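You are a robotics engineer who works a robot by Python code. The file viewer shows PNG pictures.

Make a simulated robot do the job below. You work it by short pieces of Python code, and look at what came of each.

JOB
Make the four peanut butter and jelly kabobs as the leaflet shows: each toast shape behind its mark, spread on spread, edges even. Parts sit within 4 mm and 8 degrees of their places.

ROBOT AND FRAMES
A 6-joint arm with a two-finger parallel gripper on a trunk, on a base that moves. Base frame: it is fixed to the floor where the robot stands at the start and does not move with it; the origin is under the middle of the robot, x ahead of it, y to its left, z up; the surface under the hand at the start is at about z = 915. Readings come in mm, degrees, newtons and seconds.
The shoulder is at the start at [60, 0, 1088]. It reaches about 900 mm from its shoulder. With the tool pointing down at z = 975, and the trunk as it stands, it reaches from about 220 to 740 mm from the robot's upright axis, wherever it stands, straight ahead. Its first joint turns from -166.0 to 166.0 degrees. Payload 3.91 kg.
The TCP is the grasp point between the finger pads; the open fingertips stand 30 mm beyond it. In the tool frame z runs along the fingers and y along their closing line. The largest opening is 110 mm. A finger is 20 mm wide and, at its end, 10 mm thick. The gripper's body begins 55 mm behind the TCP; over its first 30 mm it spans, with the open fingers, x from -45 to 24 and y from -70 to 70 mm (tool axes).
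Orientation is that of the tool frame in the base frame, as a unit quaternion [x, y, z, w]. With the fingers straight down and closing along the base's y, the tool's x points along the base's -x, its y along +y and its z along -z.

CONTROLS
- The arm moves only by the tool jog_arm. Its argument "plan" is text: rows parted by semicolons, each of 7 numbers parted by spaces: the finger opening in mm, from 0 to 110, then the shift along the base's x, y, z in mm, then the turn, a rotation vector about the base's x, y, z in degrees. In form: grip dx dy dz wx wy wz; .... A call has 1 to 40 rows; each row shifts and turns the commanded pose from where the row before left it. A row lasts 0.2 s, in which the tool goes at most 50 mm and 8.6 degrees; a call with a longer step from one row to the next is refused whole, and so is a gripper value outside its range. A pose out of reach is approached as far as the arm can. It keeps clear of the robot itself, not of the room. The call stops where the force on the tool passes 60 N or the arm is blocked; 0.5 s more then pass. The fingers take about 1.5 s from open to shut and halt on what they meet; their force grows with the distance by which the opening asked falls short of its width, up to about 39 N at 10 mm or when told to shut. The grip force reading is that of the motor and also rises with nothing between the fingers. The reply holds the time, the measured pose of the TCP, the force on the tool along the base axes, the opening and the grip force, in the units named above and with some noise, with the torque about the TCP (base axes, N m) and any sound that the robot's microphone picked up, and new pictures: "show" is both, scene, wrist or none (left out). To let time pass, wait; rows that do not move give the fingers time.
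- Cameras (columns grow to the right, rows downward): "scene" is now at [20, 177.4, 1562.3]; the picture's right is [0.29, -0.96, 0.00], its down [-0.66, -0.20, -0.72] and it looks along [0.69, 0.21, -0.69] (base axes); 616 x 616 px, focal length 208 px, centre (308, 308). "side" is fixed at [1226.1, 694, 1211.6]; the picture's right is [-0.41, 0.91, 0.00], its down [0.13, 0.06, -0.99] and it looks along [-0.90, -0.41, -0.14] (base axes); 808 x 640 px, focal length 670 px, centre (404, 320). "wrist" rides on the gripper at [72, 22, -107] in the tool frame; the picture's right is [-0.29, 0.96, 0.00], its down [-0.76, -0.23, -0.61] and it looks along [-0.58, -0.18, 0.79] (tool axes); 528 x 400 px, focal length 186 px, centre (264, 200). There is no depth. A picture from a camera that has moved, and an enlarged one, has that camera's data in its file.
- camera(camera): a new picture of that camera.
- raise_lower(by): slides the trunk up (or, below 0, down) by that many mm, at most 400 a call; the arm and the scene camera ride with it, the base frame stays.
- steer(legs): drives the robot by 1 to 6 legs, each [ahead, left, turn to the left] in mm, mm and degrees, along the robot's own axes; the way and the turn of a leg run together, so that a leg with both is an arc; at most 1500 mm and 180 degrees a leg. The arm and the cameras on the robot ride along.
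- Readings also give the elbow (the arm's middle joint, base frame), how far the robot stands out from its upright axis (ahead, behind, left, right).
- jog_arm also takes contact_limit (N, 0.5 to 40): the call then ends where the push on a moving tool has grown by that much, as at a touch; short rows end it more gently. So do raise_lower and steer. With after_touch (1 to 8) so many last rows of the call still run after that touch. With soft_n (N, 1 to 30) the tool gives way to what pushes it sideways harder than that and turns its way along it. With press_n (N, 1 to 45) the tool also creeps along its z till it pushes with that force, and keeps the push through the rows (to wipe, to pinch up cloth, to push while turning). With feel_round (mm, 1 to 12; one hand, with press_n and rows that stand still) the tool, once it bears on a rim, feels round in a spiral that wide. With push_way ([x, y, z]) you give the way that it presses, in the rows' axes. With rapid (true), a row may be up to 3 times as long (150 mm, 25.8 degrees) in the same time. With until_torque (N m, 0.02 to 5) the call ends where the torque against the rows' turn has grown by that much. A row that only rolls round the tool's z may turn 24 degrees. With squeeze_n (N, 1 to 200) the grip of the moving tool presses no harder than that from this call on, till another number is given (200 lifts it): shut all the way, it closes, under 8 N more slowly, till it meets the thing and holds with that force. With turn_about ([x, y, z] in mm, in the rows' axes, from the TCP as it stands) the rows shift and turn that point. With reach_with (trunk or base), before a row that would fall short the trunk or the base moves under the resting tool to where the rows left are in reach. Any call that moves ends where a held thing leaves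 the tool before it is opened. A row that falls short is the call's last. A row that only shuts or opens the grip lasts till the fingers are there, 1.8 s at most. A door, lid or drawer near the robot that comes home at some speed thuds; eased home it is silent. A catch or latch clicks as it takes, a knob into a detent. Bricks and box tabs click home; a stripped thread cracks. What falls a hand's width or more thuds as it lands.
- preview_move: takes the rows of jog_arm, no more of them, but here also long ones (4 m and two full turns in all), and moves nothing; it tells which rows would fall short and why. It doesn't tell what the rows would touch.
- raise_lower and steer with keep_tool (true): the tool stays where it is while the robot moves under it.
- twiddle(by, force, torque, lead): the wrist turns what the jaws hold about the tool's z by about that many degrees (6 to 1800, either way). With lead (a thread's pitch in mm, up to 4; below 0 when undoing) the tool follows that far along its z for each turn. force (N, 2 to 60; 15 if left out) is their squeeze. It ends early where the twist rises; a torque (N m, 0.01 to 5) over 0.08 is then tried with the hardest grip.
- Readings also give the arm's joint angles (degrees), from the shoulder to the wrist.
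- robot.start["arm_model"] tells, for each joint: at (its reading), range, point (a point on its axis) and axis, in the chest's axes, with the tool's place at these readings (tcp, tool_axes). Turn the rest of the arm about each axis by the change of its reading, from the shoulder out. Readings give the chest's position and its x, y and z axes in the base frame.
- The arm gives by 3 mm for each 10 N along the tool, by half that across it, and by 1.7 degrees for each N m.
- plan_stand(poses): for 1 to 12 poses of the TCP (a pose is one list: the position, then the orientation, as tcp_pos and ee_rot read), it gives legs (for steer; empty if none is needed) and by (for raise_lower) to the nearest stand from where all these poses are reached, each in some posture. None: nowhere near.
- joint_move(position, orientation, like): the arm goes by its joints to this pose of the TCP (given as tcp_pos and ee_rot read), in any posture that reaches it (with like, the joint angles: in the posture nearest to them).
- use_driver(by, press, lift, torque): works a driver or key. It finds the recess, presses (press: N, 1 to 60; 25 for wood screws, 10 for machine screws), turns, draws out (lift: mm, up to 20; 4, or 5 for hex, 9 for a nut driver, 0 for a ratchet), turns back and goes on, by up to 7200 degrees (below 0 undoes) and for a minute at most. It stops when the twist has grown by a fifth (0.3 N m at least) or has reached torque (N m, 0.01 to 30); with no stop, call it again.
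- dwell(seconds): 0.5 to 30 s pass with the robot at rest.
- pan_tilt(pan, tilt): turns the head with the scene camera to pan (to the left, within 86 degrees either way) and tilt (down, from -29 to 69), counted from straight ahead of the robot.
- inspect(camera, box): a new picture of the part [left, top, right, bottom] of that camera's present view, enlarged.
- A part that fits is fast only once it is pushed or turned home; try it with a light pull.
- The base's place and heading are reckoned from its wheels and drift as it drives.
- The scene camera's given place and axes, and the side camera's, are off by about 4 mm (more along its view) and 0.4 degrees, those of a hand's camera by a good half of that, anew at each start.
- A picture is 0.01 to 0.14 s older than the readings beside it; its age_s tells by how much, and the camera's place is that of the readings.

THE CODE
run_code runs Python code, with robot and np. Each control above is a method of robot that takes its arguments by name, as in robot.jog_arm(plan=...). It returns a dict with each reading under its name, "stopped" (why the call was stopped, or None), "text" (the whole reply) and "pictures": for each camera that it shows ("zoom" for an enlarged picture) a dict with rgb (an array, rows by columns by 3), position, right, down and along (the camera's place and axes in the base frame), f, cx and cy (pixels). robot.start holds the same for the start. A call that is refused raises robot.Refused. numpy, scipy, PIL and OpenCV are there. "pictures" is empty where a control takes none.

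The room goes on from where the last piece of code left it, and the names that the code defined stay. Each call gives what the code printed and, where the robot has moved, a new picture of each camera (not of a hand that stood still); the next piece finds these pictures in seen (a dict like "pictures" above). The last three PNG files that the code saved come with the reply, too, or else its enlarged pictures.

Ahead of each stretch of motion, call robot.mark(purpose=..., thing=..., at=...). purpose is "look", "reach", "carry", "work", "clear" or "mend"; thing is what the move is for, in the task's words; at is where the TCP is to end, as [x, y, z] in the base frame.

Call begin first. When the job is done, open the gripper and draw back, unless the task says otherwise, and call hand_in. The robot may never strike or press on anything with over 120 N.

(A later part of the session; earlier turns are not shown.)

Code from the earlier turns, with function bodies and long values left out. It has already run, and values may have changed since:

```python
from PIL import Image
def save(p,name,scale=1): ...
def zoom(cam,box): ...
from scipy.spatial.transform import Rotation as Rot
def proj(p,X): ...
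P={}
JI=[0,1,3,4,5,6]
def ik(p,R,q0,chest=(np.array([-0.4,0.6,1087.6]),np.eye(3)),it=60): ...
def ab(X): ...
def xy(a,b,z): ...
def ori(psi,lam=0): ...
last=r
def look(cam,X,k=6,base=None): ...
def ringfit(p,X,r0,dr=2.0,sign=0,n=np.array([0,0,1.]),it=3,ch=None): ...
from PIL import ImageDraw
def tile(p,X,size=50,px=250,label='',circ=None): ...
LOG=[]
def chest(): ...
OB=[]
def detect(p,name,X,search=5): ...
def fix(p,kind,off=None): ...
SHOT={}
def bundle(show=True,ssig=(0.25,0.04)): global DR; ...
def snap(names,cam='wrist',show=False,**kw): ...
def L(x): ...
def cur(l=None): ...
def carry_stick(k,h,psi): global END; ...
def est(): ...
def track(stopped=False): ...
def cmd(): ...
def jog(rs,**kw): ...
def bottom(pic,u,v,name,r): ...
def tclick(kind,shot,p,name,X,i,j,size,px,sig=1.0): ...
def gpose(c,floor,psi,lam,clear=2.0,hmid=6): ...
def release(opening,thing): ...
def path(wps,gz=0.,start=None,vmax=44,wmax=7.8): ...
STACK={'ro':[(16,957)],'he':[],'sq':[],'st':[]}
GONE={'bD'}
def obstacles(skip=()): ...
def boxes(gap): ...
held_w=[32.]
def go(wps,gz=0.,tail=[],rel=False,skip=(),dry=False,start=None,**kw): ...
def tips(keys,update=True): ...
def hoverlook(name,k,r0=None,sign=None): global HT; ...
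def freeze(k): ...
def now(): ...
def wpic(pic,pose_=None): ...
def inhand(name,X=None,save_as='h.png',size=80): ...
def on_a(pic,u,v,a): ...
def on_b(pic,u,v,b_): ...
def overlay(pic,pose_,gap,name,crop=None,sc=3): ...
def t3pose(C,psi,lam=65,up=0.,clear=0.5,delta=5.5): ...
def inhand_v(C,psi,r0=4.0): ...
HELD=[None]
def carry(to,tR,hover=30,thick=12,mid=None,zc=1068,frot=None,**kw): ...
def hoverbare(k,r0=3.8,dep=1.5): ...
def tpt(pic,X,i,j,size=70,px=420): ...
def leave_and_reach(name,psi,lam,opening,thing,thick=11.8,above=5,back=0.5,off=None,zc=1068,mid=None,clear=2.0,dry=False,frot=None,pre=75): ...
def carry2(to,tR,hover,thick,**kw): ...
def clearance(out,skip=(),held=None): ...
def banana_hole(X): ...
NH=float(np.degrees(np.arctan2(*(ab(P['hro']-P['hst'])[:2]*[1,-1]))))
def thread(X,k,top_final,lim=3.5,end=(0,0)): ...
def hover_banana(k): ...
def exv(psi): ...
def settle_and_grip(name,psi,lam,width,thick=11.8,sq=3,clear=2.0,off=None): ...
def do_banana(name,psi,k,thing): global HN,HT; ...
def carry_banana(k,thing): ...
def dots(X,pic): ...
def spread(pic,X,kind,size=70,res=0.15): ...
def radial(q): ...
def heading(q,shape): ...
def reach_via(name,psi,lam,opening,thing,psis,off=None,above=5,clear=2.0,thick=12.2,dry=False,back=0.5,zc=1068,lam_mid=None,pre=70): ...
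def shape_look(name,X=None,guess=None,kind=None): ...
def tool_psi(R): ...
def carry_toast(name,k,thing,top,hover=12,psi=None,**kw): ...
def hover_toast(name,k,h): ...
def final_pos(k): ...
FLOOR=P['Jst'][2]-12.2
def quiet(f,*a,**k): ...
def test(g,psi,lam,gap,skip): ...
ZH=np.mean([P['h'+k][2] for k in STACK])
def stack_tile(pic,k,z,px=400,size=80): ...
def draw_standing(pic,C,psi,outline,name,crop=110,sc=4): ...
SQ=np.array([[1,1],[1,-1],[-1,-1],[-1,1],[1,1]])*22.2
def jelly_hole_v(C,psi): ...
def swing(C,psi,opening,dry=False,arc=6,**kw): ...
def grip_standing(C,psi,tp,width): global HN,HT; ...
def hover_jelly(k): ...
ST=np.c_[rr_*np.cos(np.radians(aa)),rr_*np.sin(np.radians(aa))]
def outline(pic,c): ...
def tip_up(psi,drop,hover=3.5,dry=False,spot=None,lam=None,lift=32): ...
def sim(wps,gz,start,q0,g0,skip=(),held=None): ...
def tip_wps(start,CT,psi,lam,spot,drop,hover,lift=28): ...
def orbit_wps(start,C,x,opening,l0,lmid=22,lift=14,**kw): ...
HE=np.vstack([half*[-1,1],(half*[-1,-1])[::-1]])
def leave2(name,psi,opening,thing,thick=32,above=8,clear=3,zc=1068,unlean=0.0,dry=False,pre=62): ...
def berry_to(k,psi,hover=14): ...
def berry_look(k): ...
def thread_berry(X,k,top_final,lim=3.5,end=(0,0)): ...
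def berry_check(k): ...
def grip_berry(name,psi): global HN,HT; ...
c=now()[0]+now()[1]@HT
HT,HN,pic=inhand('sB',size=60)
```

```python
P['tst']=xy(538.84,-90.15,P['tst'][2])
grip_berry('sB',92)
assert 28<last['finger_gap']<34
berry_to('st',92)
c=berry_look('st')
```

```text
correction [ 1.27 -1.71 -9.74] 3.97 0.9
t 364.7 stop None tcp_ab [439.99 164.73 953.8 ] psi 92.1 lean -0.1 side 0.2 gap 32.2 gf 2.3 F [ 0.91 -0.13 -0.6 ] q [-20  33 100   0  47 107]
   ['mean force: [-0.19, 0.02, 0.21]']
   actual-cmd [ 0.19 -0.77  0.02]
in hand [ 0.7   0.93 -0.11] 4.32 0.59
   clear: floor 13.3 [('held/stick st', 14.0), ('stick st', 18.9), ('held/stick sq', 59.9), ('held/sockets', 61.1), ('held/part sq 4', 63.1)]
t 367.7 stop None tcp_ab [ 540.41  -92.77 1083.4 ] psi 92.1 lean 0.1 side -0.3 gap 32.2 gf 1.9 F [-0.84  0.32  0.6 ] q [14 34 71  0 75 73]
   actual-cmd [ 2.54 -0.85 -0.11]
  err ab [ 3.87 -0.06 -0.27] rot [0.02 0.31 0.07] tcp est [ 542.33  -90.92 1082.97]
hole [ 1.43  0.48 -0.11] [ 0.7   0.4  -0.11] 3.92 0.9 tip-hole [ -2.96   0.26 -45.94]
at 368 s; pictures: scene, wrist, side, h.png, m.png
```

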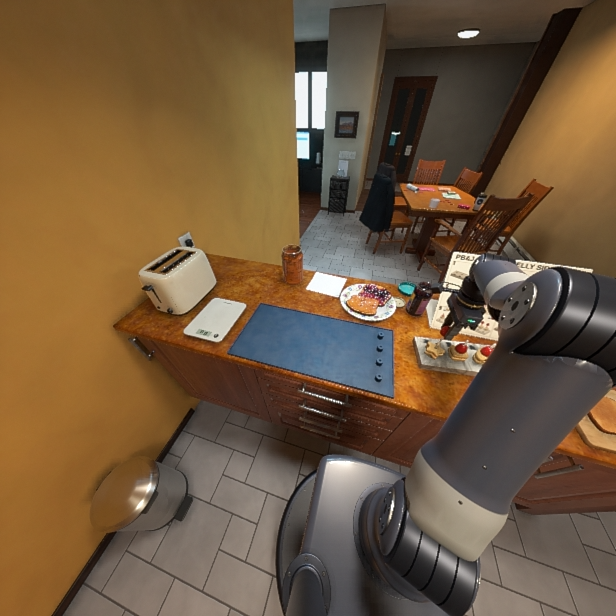

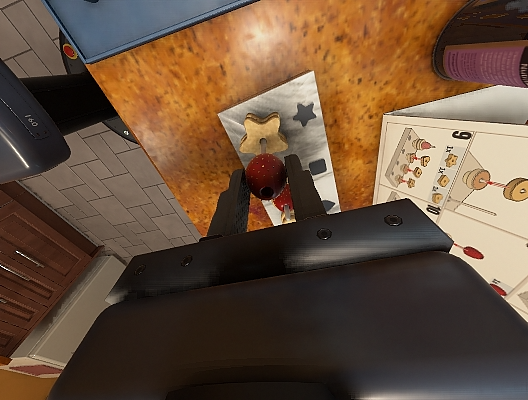

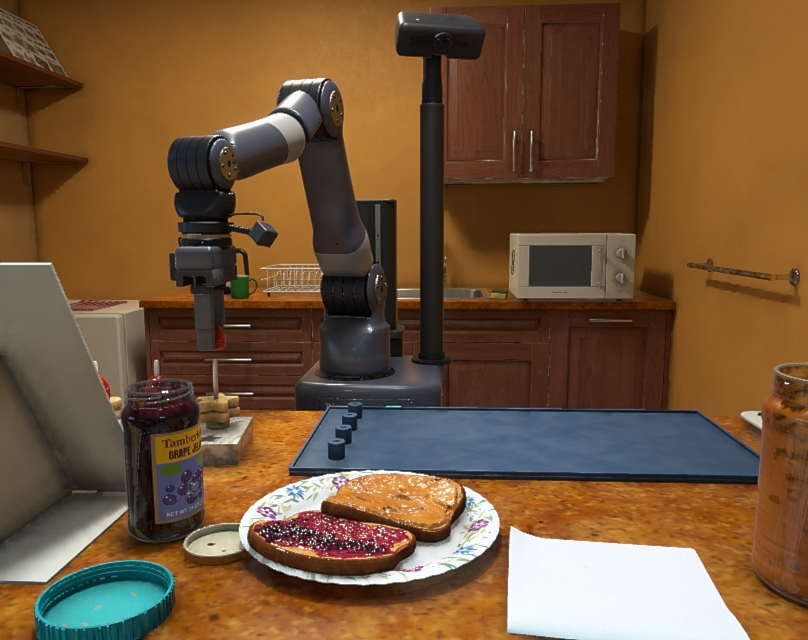

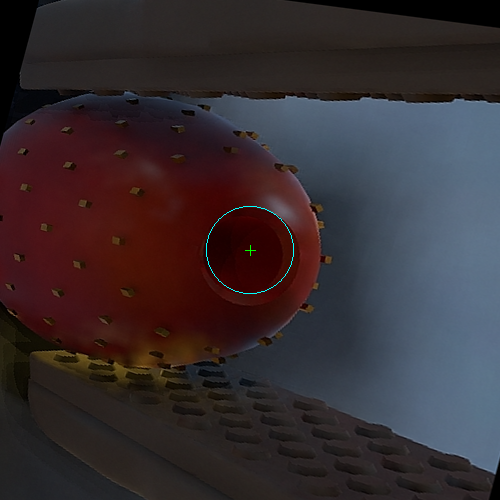

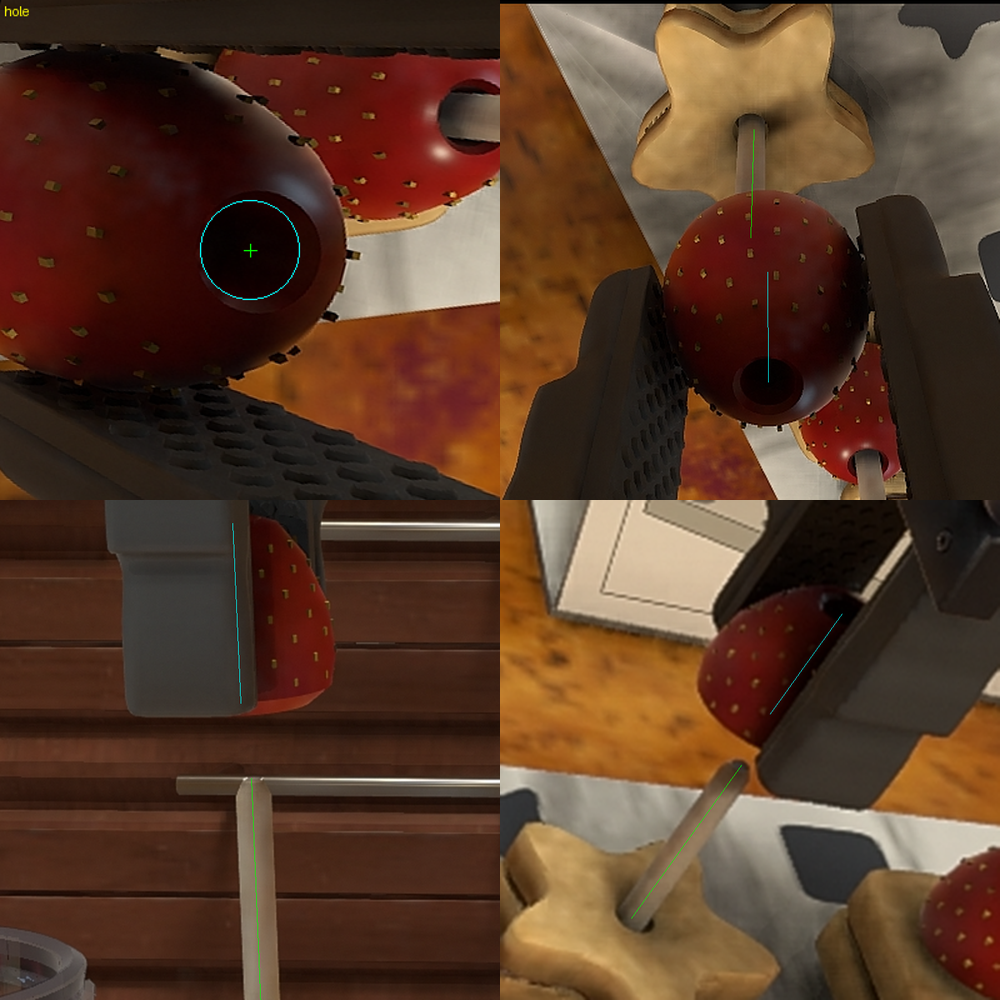

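```python
HT=np.array([1.4,0.45,-0.1])
left=thread_berry(c+xy(-0.8,-0.2,0),'st',ZH+70.5,end=(0.4,-0.8))
berry_check('st')
```

```text
t 371.3 stop None tcp_ab [ 536.4  -91.8 1018.2] psi 92.0 lean 0.1 side -0.3 gap 32.2 gf 1.9 F [ 0.25  0.66 -0.5 ] q [14 38 77  0 65 73]
   actual-cmd [-0.57 -0.02  1.42]
left to go 1.8876988097727008
hole rel. to axis [-2.06  0.28 72.78]
at 371 s; pictures: scene, wrist, side, m.png
```

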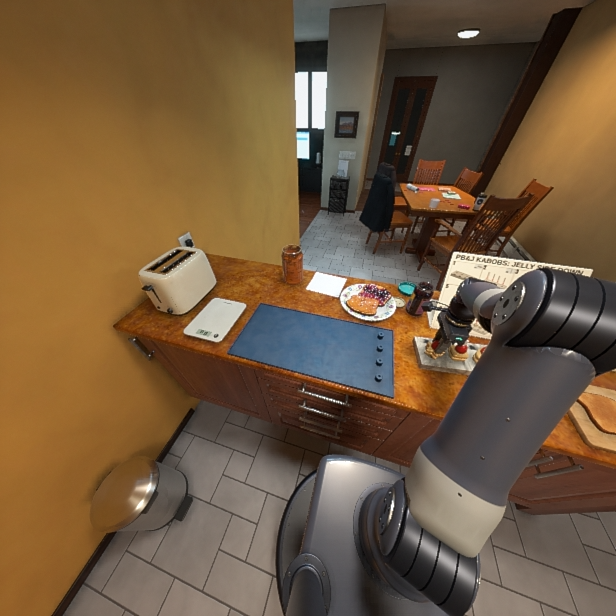

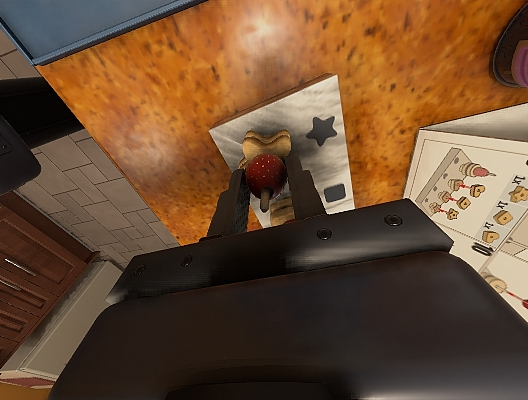

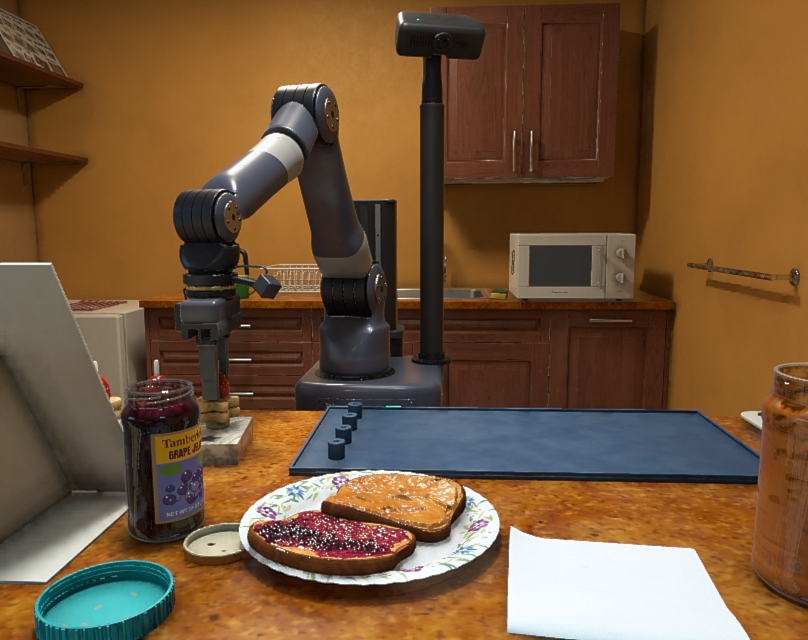

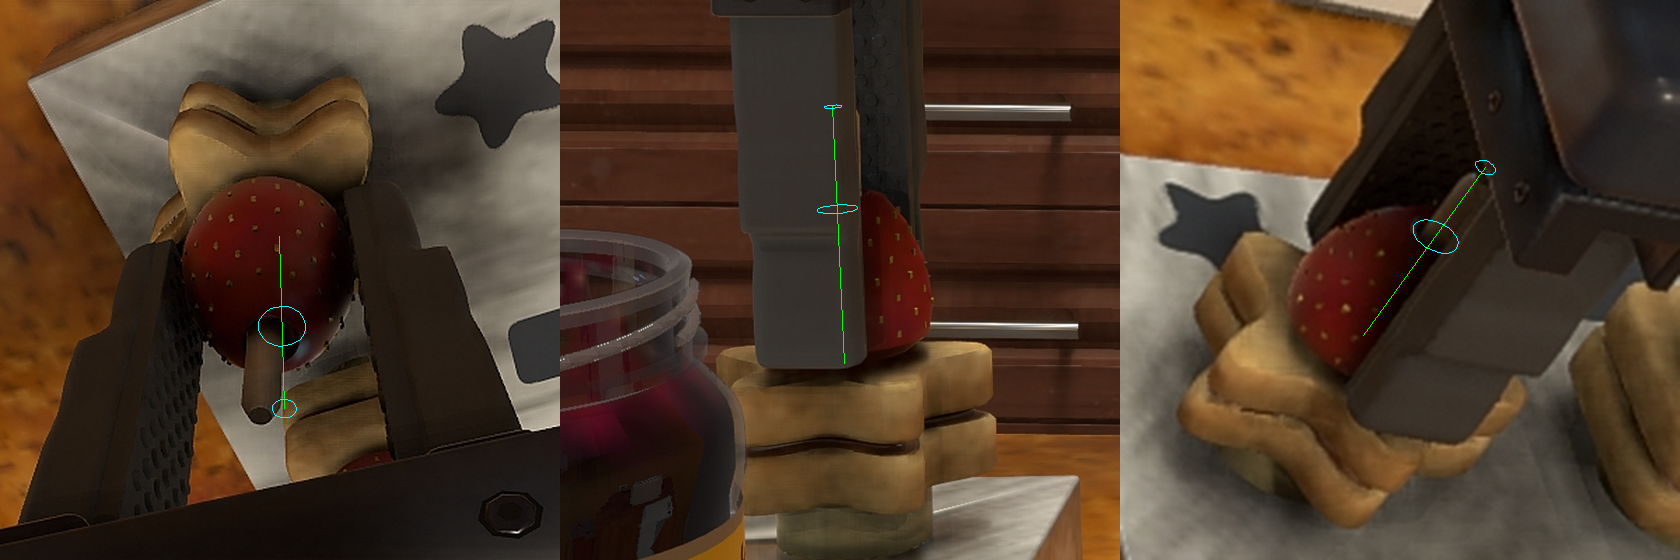

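```python
d=xy(2.3,-0.7,-1.9)
robot.mark(purpose='carry',thing='strawberry',at=L(now()[0]+d))
jog([[0,d[0]*.7,d[1]*.7,d[2]*.4,0,0,0],[0,d[0]*.3,d[1]*.3,d[2]*.6,0,0,0]],contact_limit=3.5)
berry_check('st')
```

```text
t 372.4 stop None tcp_ab [ 537.45  -92.41 1014.4 ] psi 92.0 lean 0.1 side -0.3 gap 32.2 gf 2.0 F [-1.05 -0.24  1.  ] q [14 38 77  0 65 73]
   actual-cmd [-1.33 -0.18 -0.  ]
hole rel. to axis [-0.78 -0.61 69.53]
at 372 s; pictures: scene, wrist, side, m.png
```

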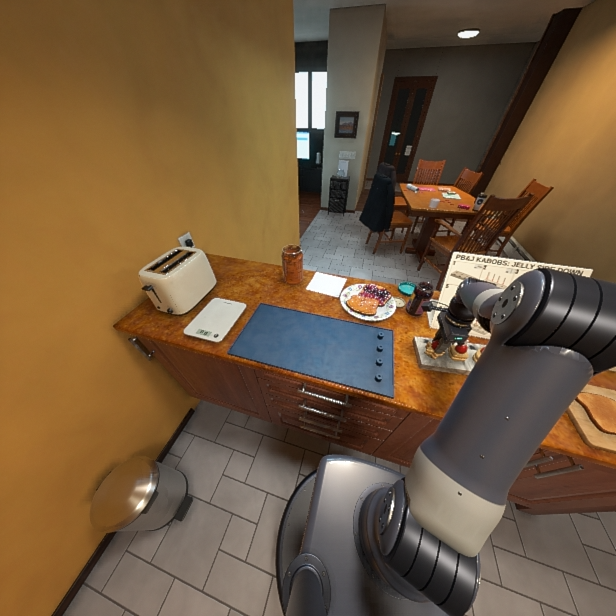

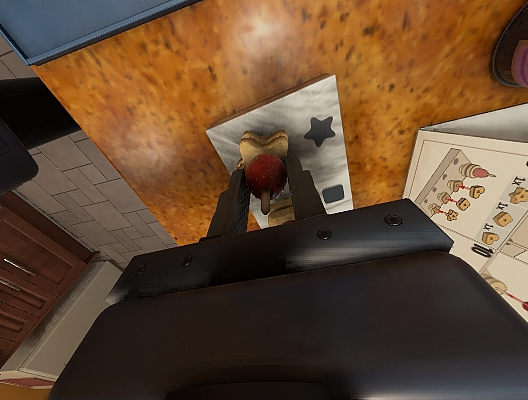

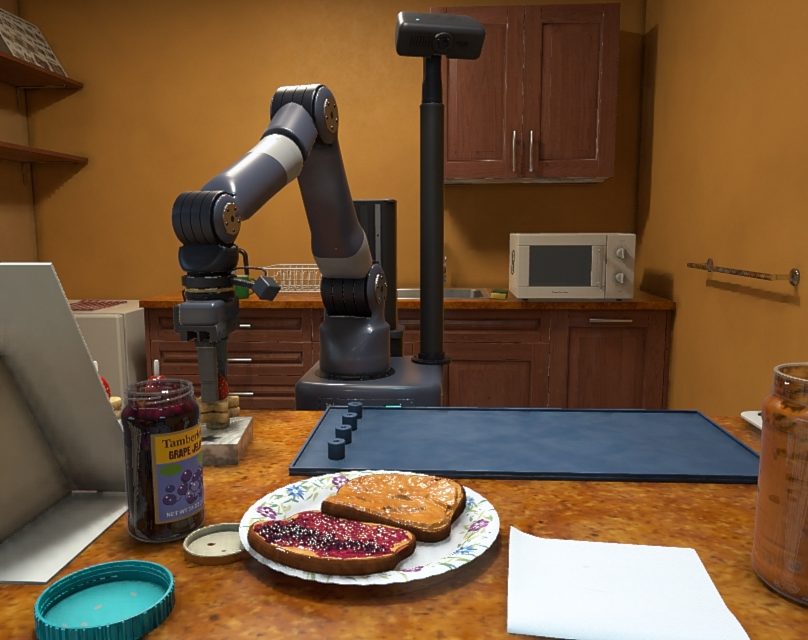

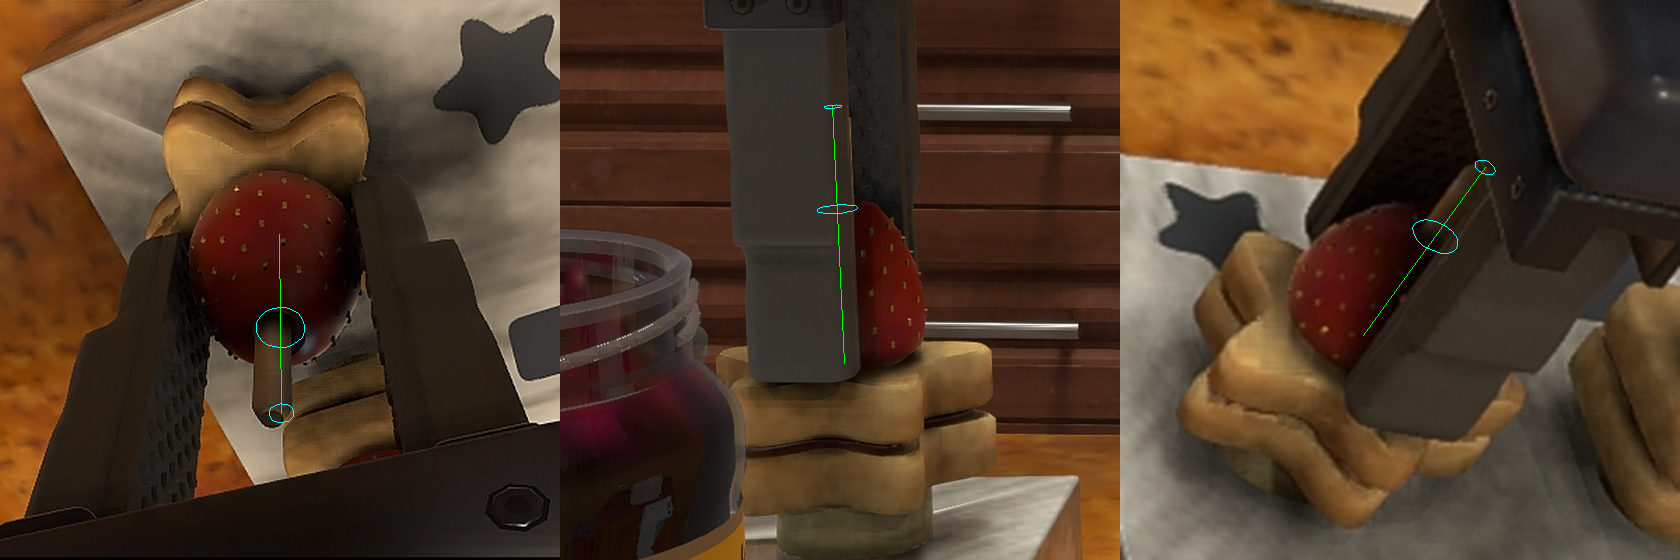

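```python
STACK['st']+=[(15.5,ZH+55),(9,ZH+70)];HELD[0]=None;P['tst']=P['hst']+[0,0,91.5]
end=xy(470,290,1110)
robot.mark(purpose='clear',thing='strawberry',at=L(end))
jog([[46,0,0,0,0,0,0]])
p,R=cmd();g0=p+24*R[:,2]
go([dict(g=np.r_[g0[:2],1075],v=36,b=14,grip=46),dict(g=end-[0,0,24],R=ori(120,0),grip=80)],gz=24)
sc=robot.camera(camera='scene')['pictures']['scene']
tips(['st','sq','he','ro'],update=False)
T1=[];T2=[]
for k in ('st','sq','he','ro'):
    fc=fix(look('scene',P['h'+k]+[0,0,45],base=sc),'c');T1.append(stack_tile(fc,k,37.4,px=450,size=90))
    im=Image.fromarray(fc['rgb'].astype(np.uint8));u,v=proj(fc,P['h'+k]+[0,0,45]);T2.append(np.array(im.crop((int(u)-85,int(v)-85,int(u)+85,int(v)+85)).resize((450,450),Image.LANCZOS)))
Image.fromarray(np.vstack([np.hstack(T1),np.hstack(T2)])).save('m.png')
z=zoom('scene',[405,235,605,395]);save(z,'b.png')
```

```text
t 373.0 stop None tcp_ab [ 538.73  -92.14 1013.1 ] psi 92.0 lean -0.0 side -0.4 gap 46.4 gf 0.1 F [-0.06  0.13  0.1 ] q [14 39 77  0 65 73]
   ['mean force: [-0.01, 0.13, 0.36]']
   actual-cmd [ 0.13  0.76 -0.8 ]
   clear: floor 53.1 [('part st 3', 7.6), ('part st 4', 14.0), ('part st 2', 15.7), ('stick st', 20.1), ('part st 1', 27.6)]
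t 376.1 stop None tcp_ab [ 467.88  289.81 1106.4 ] psi 119.6 lean -0.1 side 0.0 gap 80.3 gf 0.1 F [-0.49  0.4  -1.6 ] q [-33  30  72   0  77  92]
   actual-cmd [-2.21  0.46 -3.13]
tip st [ 540.62  -98.26 1036.95] moved [ 1.8  -7.95] bright 51
tip sq [ 549.58 -159.13 1036.98] moved [1.8  7.65] bright 39
tip he [ 564.85 -243.45 1037.05] moved [ 8.1  -0.15] bright 25
tip ro [ 564.65 -321.25 1037.35] moved [-0.4   1.25] bright 193
at 376 s; pictures: scene, wrist, side, t.png, m.png, b.png
```

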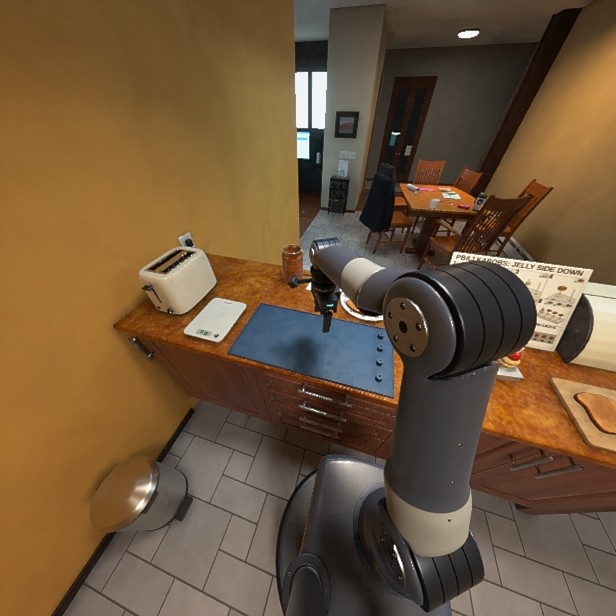

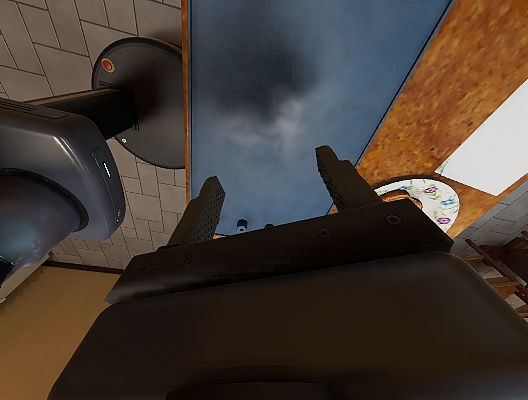

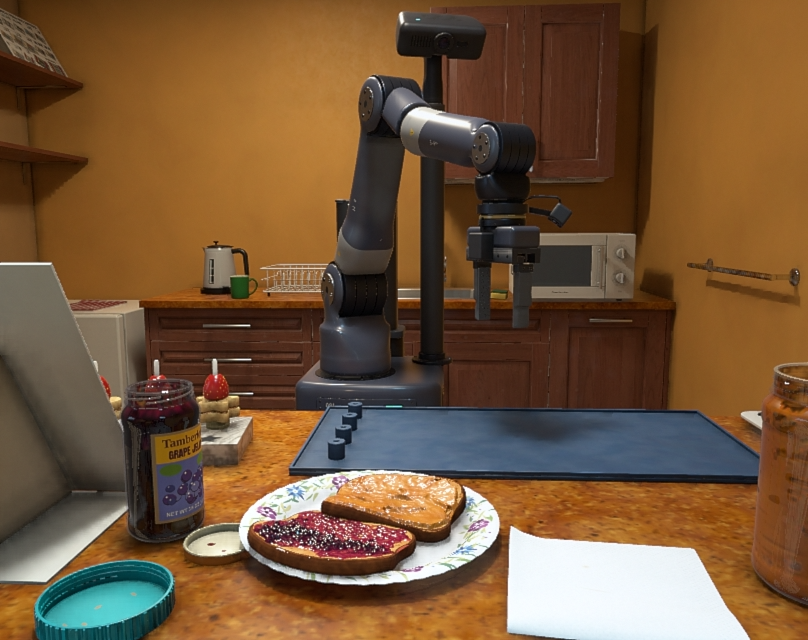

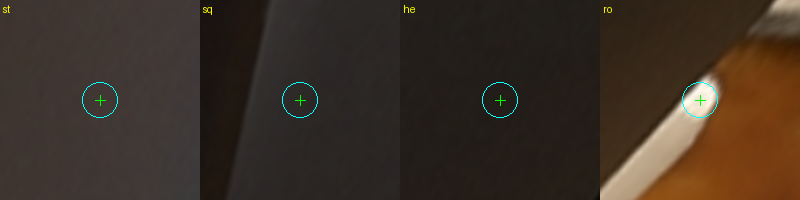

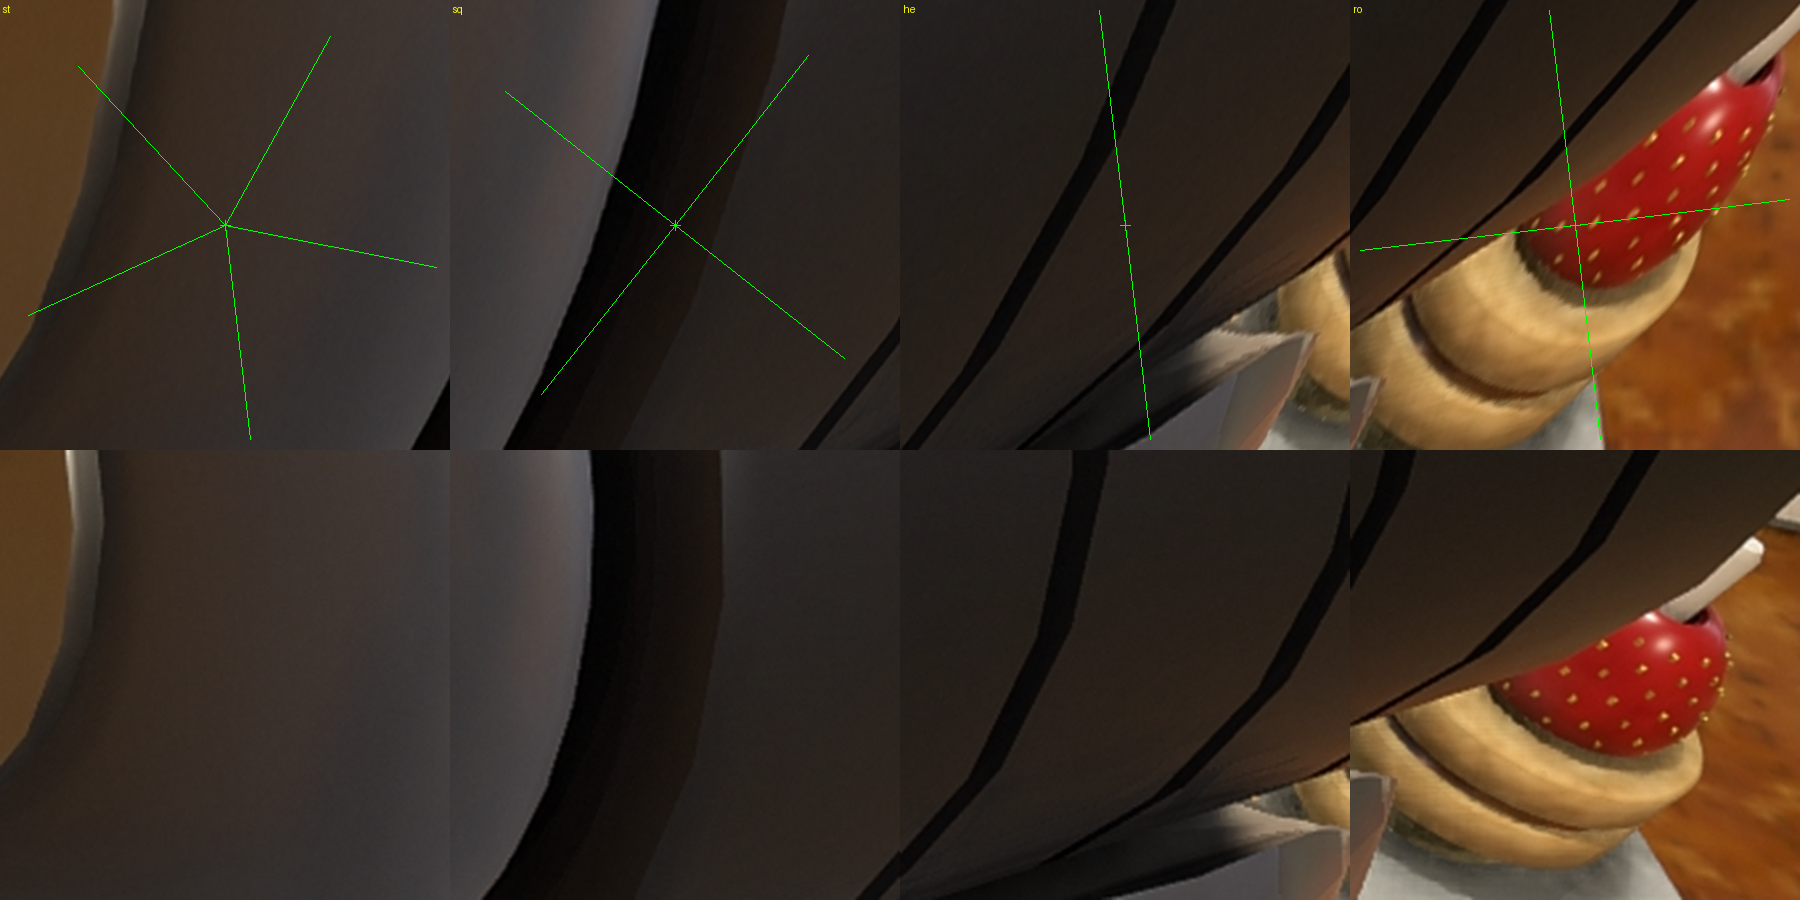

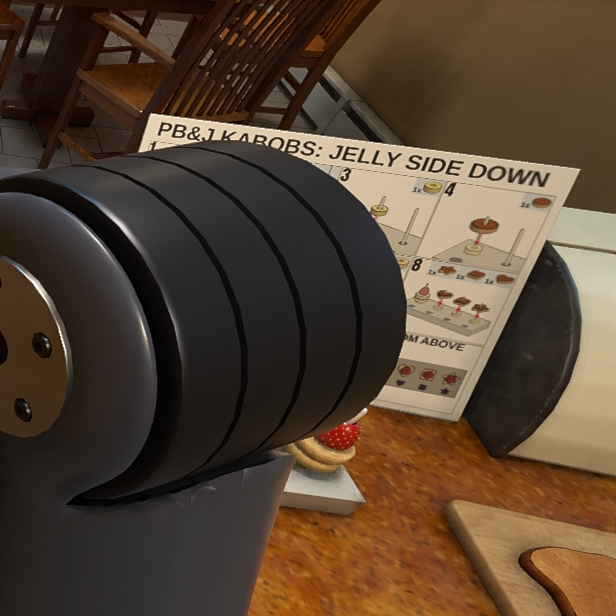

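```python
end=xy(510,420,1060)
qq,ok=ik(end,ori(128,0),np.array(last['joint angles'],float),chest());print(qq[JI].round(),ok)
robot.mark(purpose='look',thing='the four kabobs',at=L(end))
go([dict(g=end,R=ori(128,0),grip=80)],gz=0)
sc=robot.camera(camera='scene')['pictures']['scene']
tips(['st','sq','he','ro'],update=False)
T1=[];T2=[];FC={}
for k in ('st','sq','he','ro'):
    fc=FC[k]=fix(look('scene',P['h'+k]+[0,0,45],base=sc),'c');T1.append(stack_tile(fc,k,37.4,px=450,size=90))
    im=Image.fromarray(fc['rgb'].astype(np.uint8));u,v=proj(fc,P['h'+k]+[0,0,45]);T2.append(np.array(im.crop((int(u)-85,int(v)-85,int(u)+85,int(v)+85)).resize((450,450),Image.LANCZOS)))
Image.fromarray(np.vstack([np.hstack(T1),np.hstack(T2)])).save('m.png')
z=zoom('scene',[405,235,605,395]);save(z,'b.png')
```

```text
[-42.  51.  47.   0.  82.  93.] True
   clear: floor 108.6 [('sockets', 225.0), ('part st 2', 357.1), ('part st 1', 360.3), ('part st 3', 365.1), ('part st 4', 368.7)]
t 378.4 stop None tcp_ab [ 512.59  420.97 1058.1 ] psi 128.1 lean -0.1 side 0.0 gap 80.3 gf 0.0 F [ 0.49 -0.4   0.4 ] q [-41  51  47   0  82  93]
   actual-cmd [ 1.64  0.62 -1.7 ]
tip st [ 538.72  -90.66 1036.95] moved [-0.1  -0.35] bright 226
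tip sq [ 548.68 -165.33 1036.98] moved [0.9  1.45] bright 227
tip he [ 557.65 -243.55 1037.05] moved [ 0.9  -0.25] bright 216
tip ro [ 565.35 -321.05 1037.35] moved [0.3  1.45] bright 218
at 378 s; pictures: scene, wrist, side, t.png, m.png, b.png
```

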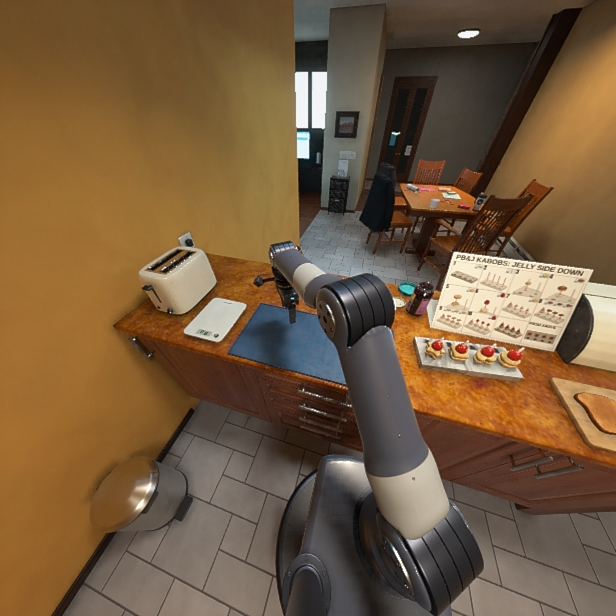

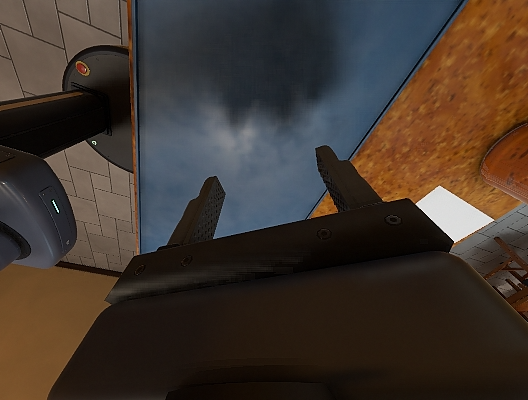

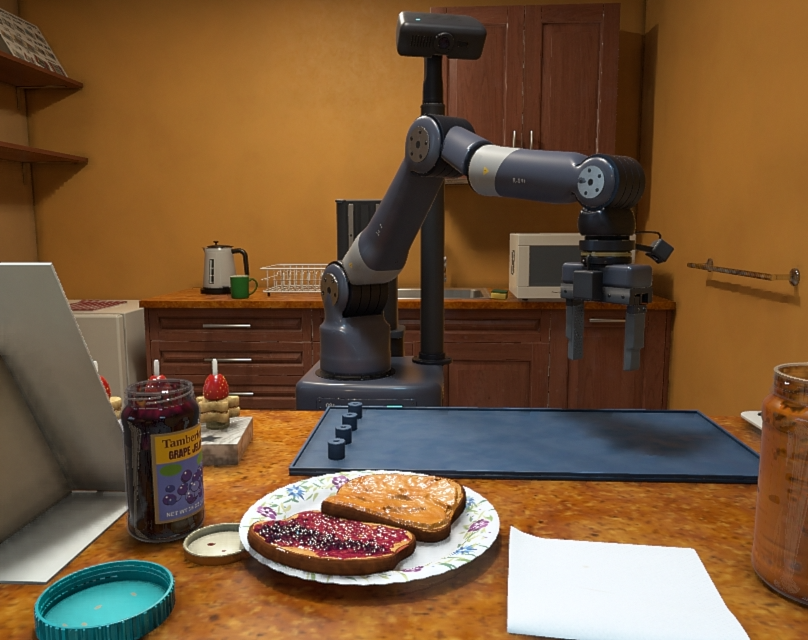

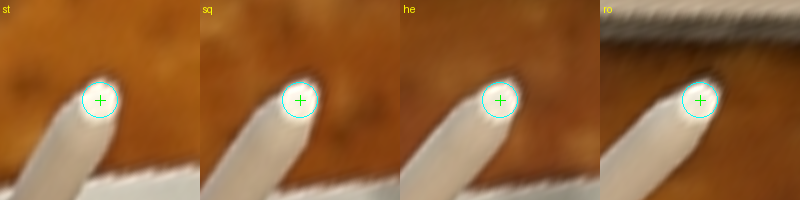

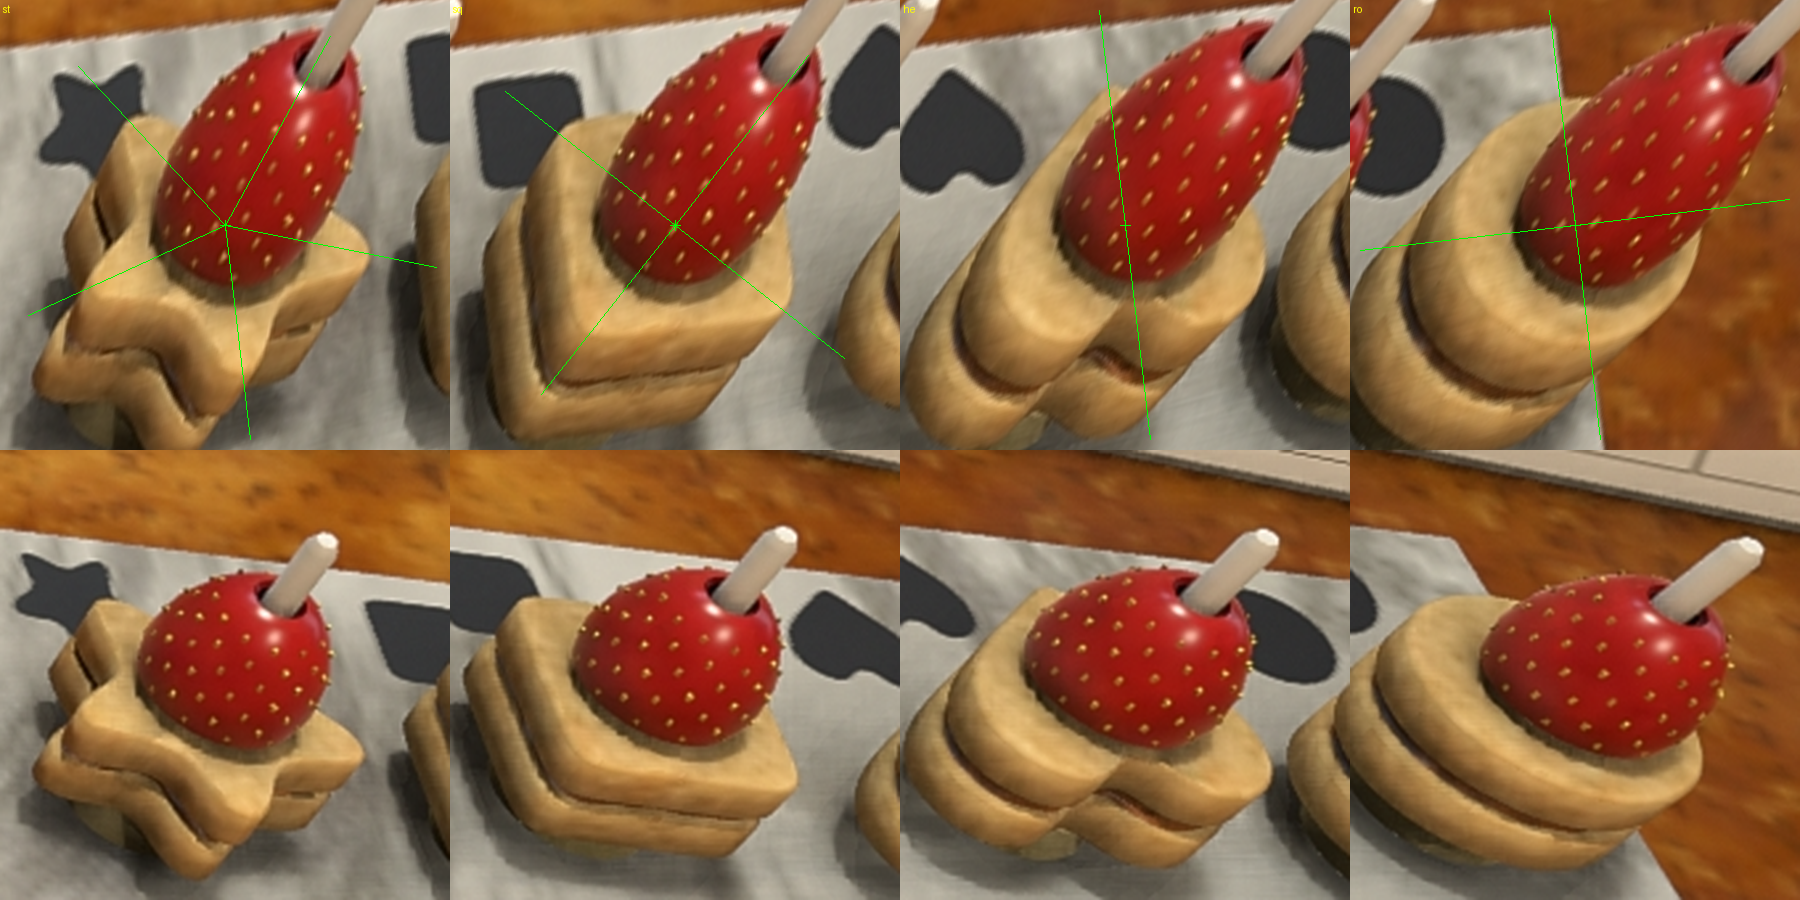

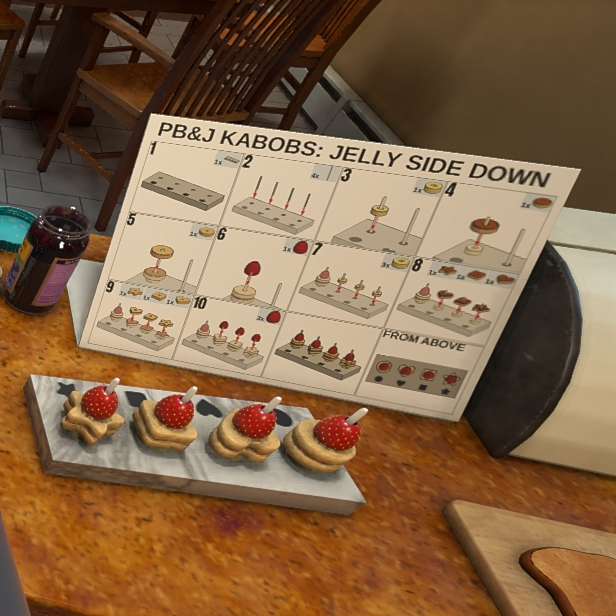

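```python
th=np.radians(np.arange(0,361,5.));RO=np.c_[25*np.cos(th),25*np.sin(th)]
T1=[]
for k,ol,h0 in (('st',ST,180+NH),('sq',SQ,NH),('he',HE,NH),('ro',RO,0)):
    fc=FC[k];u,v=proj(fc,P['h'+k]+[0,0,28]);box=(int(u)-70,int(v)-70,int(u)+70,int(v)+70)
    im=Image.fromarray(fc['rgb'].astype(np.uint8)).crop(box).resize((700,700),Image.LANCZOS);d=ImageDraw.Draw(im)
    for z,col in ((12.8,(0,255,255)),(36.6,(0,255,0))):
        Y=P['h'+k]+[0,0,z]+ol[:,:1]*exv(h0)+ol[:,1:]*exv(h0+90);d.line([tuple(x_) for x_ in (proj(fc,Y)-box[:2])*5],fill=col)
    T1.append(np.array(im))
Image.fromarray(np.vstack([np.hstack(T1[:2]),np.hstack(T1[2:])])).save('m.png')
z=zoom('scene',[490,305,565,360]);Image.fromarray(z['rgb'].astype(np.uint8)).resize((1200,1200),Image.LANCZOS).save('b.png')
s0=robot.start['pictures'];Image.fromarray(np.hstack([np.array(Image.fromarray(s0['scene']['rgb'].astype(np.uint8)).resize((800,800))),np.array(Image.fromarray(s0['side']['rgb'].astype(np.uint8)).resize((1010,800)))])).save('a.png')
```

```text
at 378 s; pictures: m.png, b.png, a.png
```

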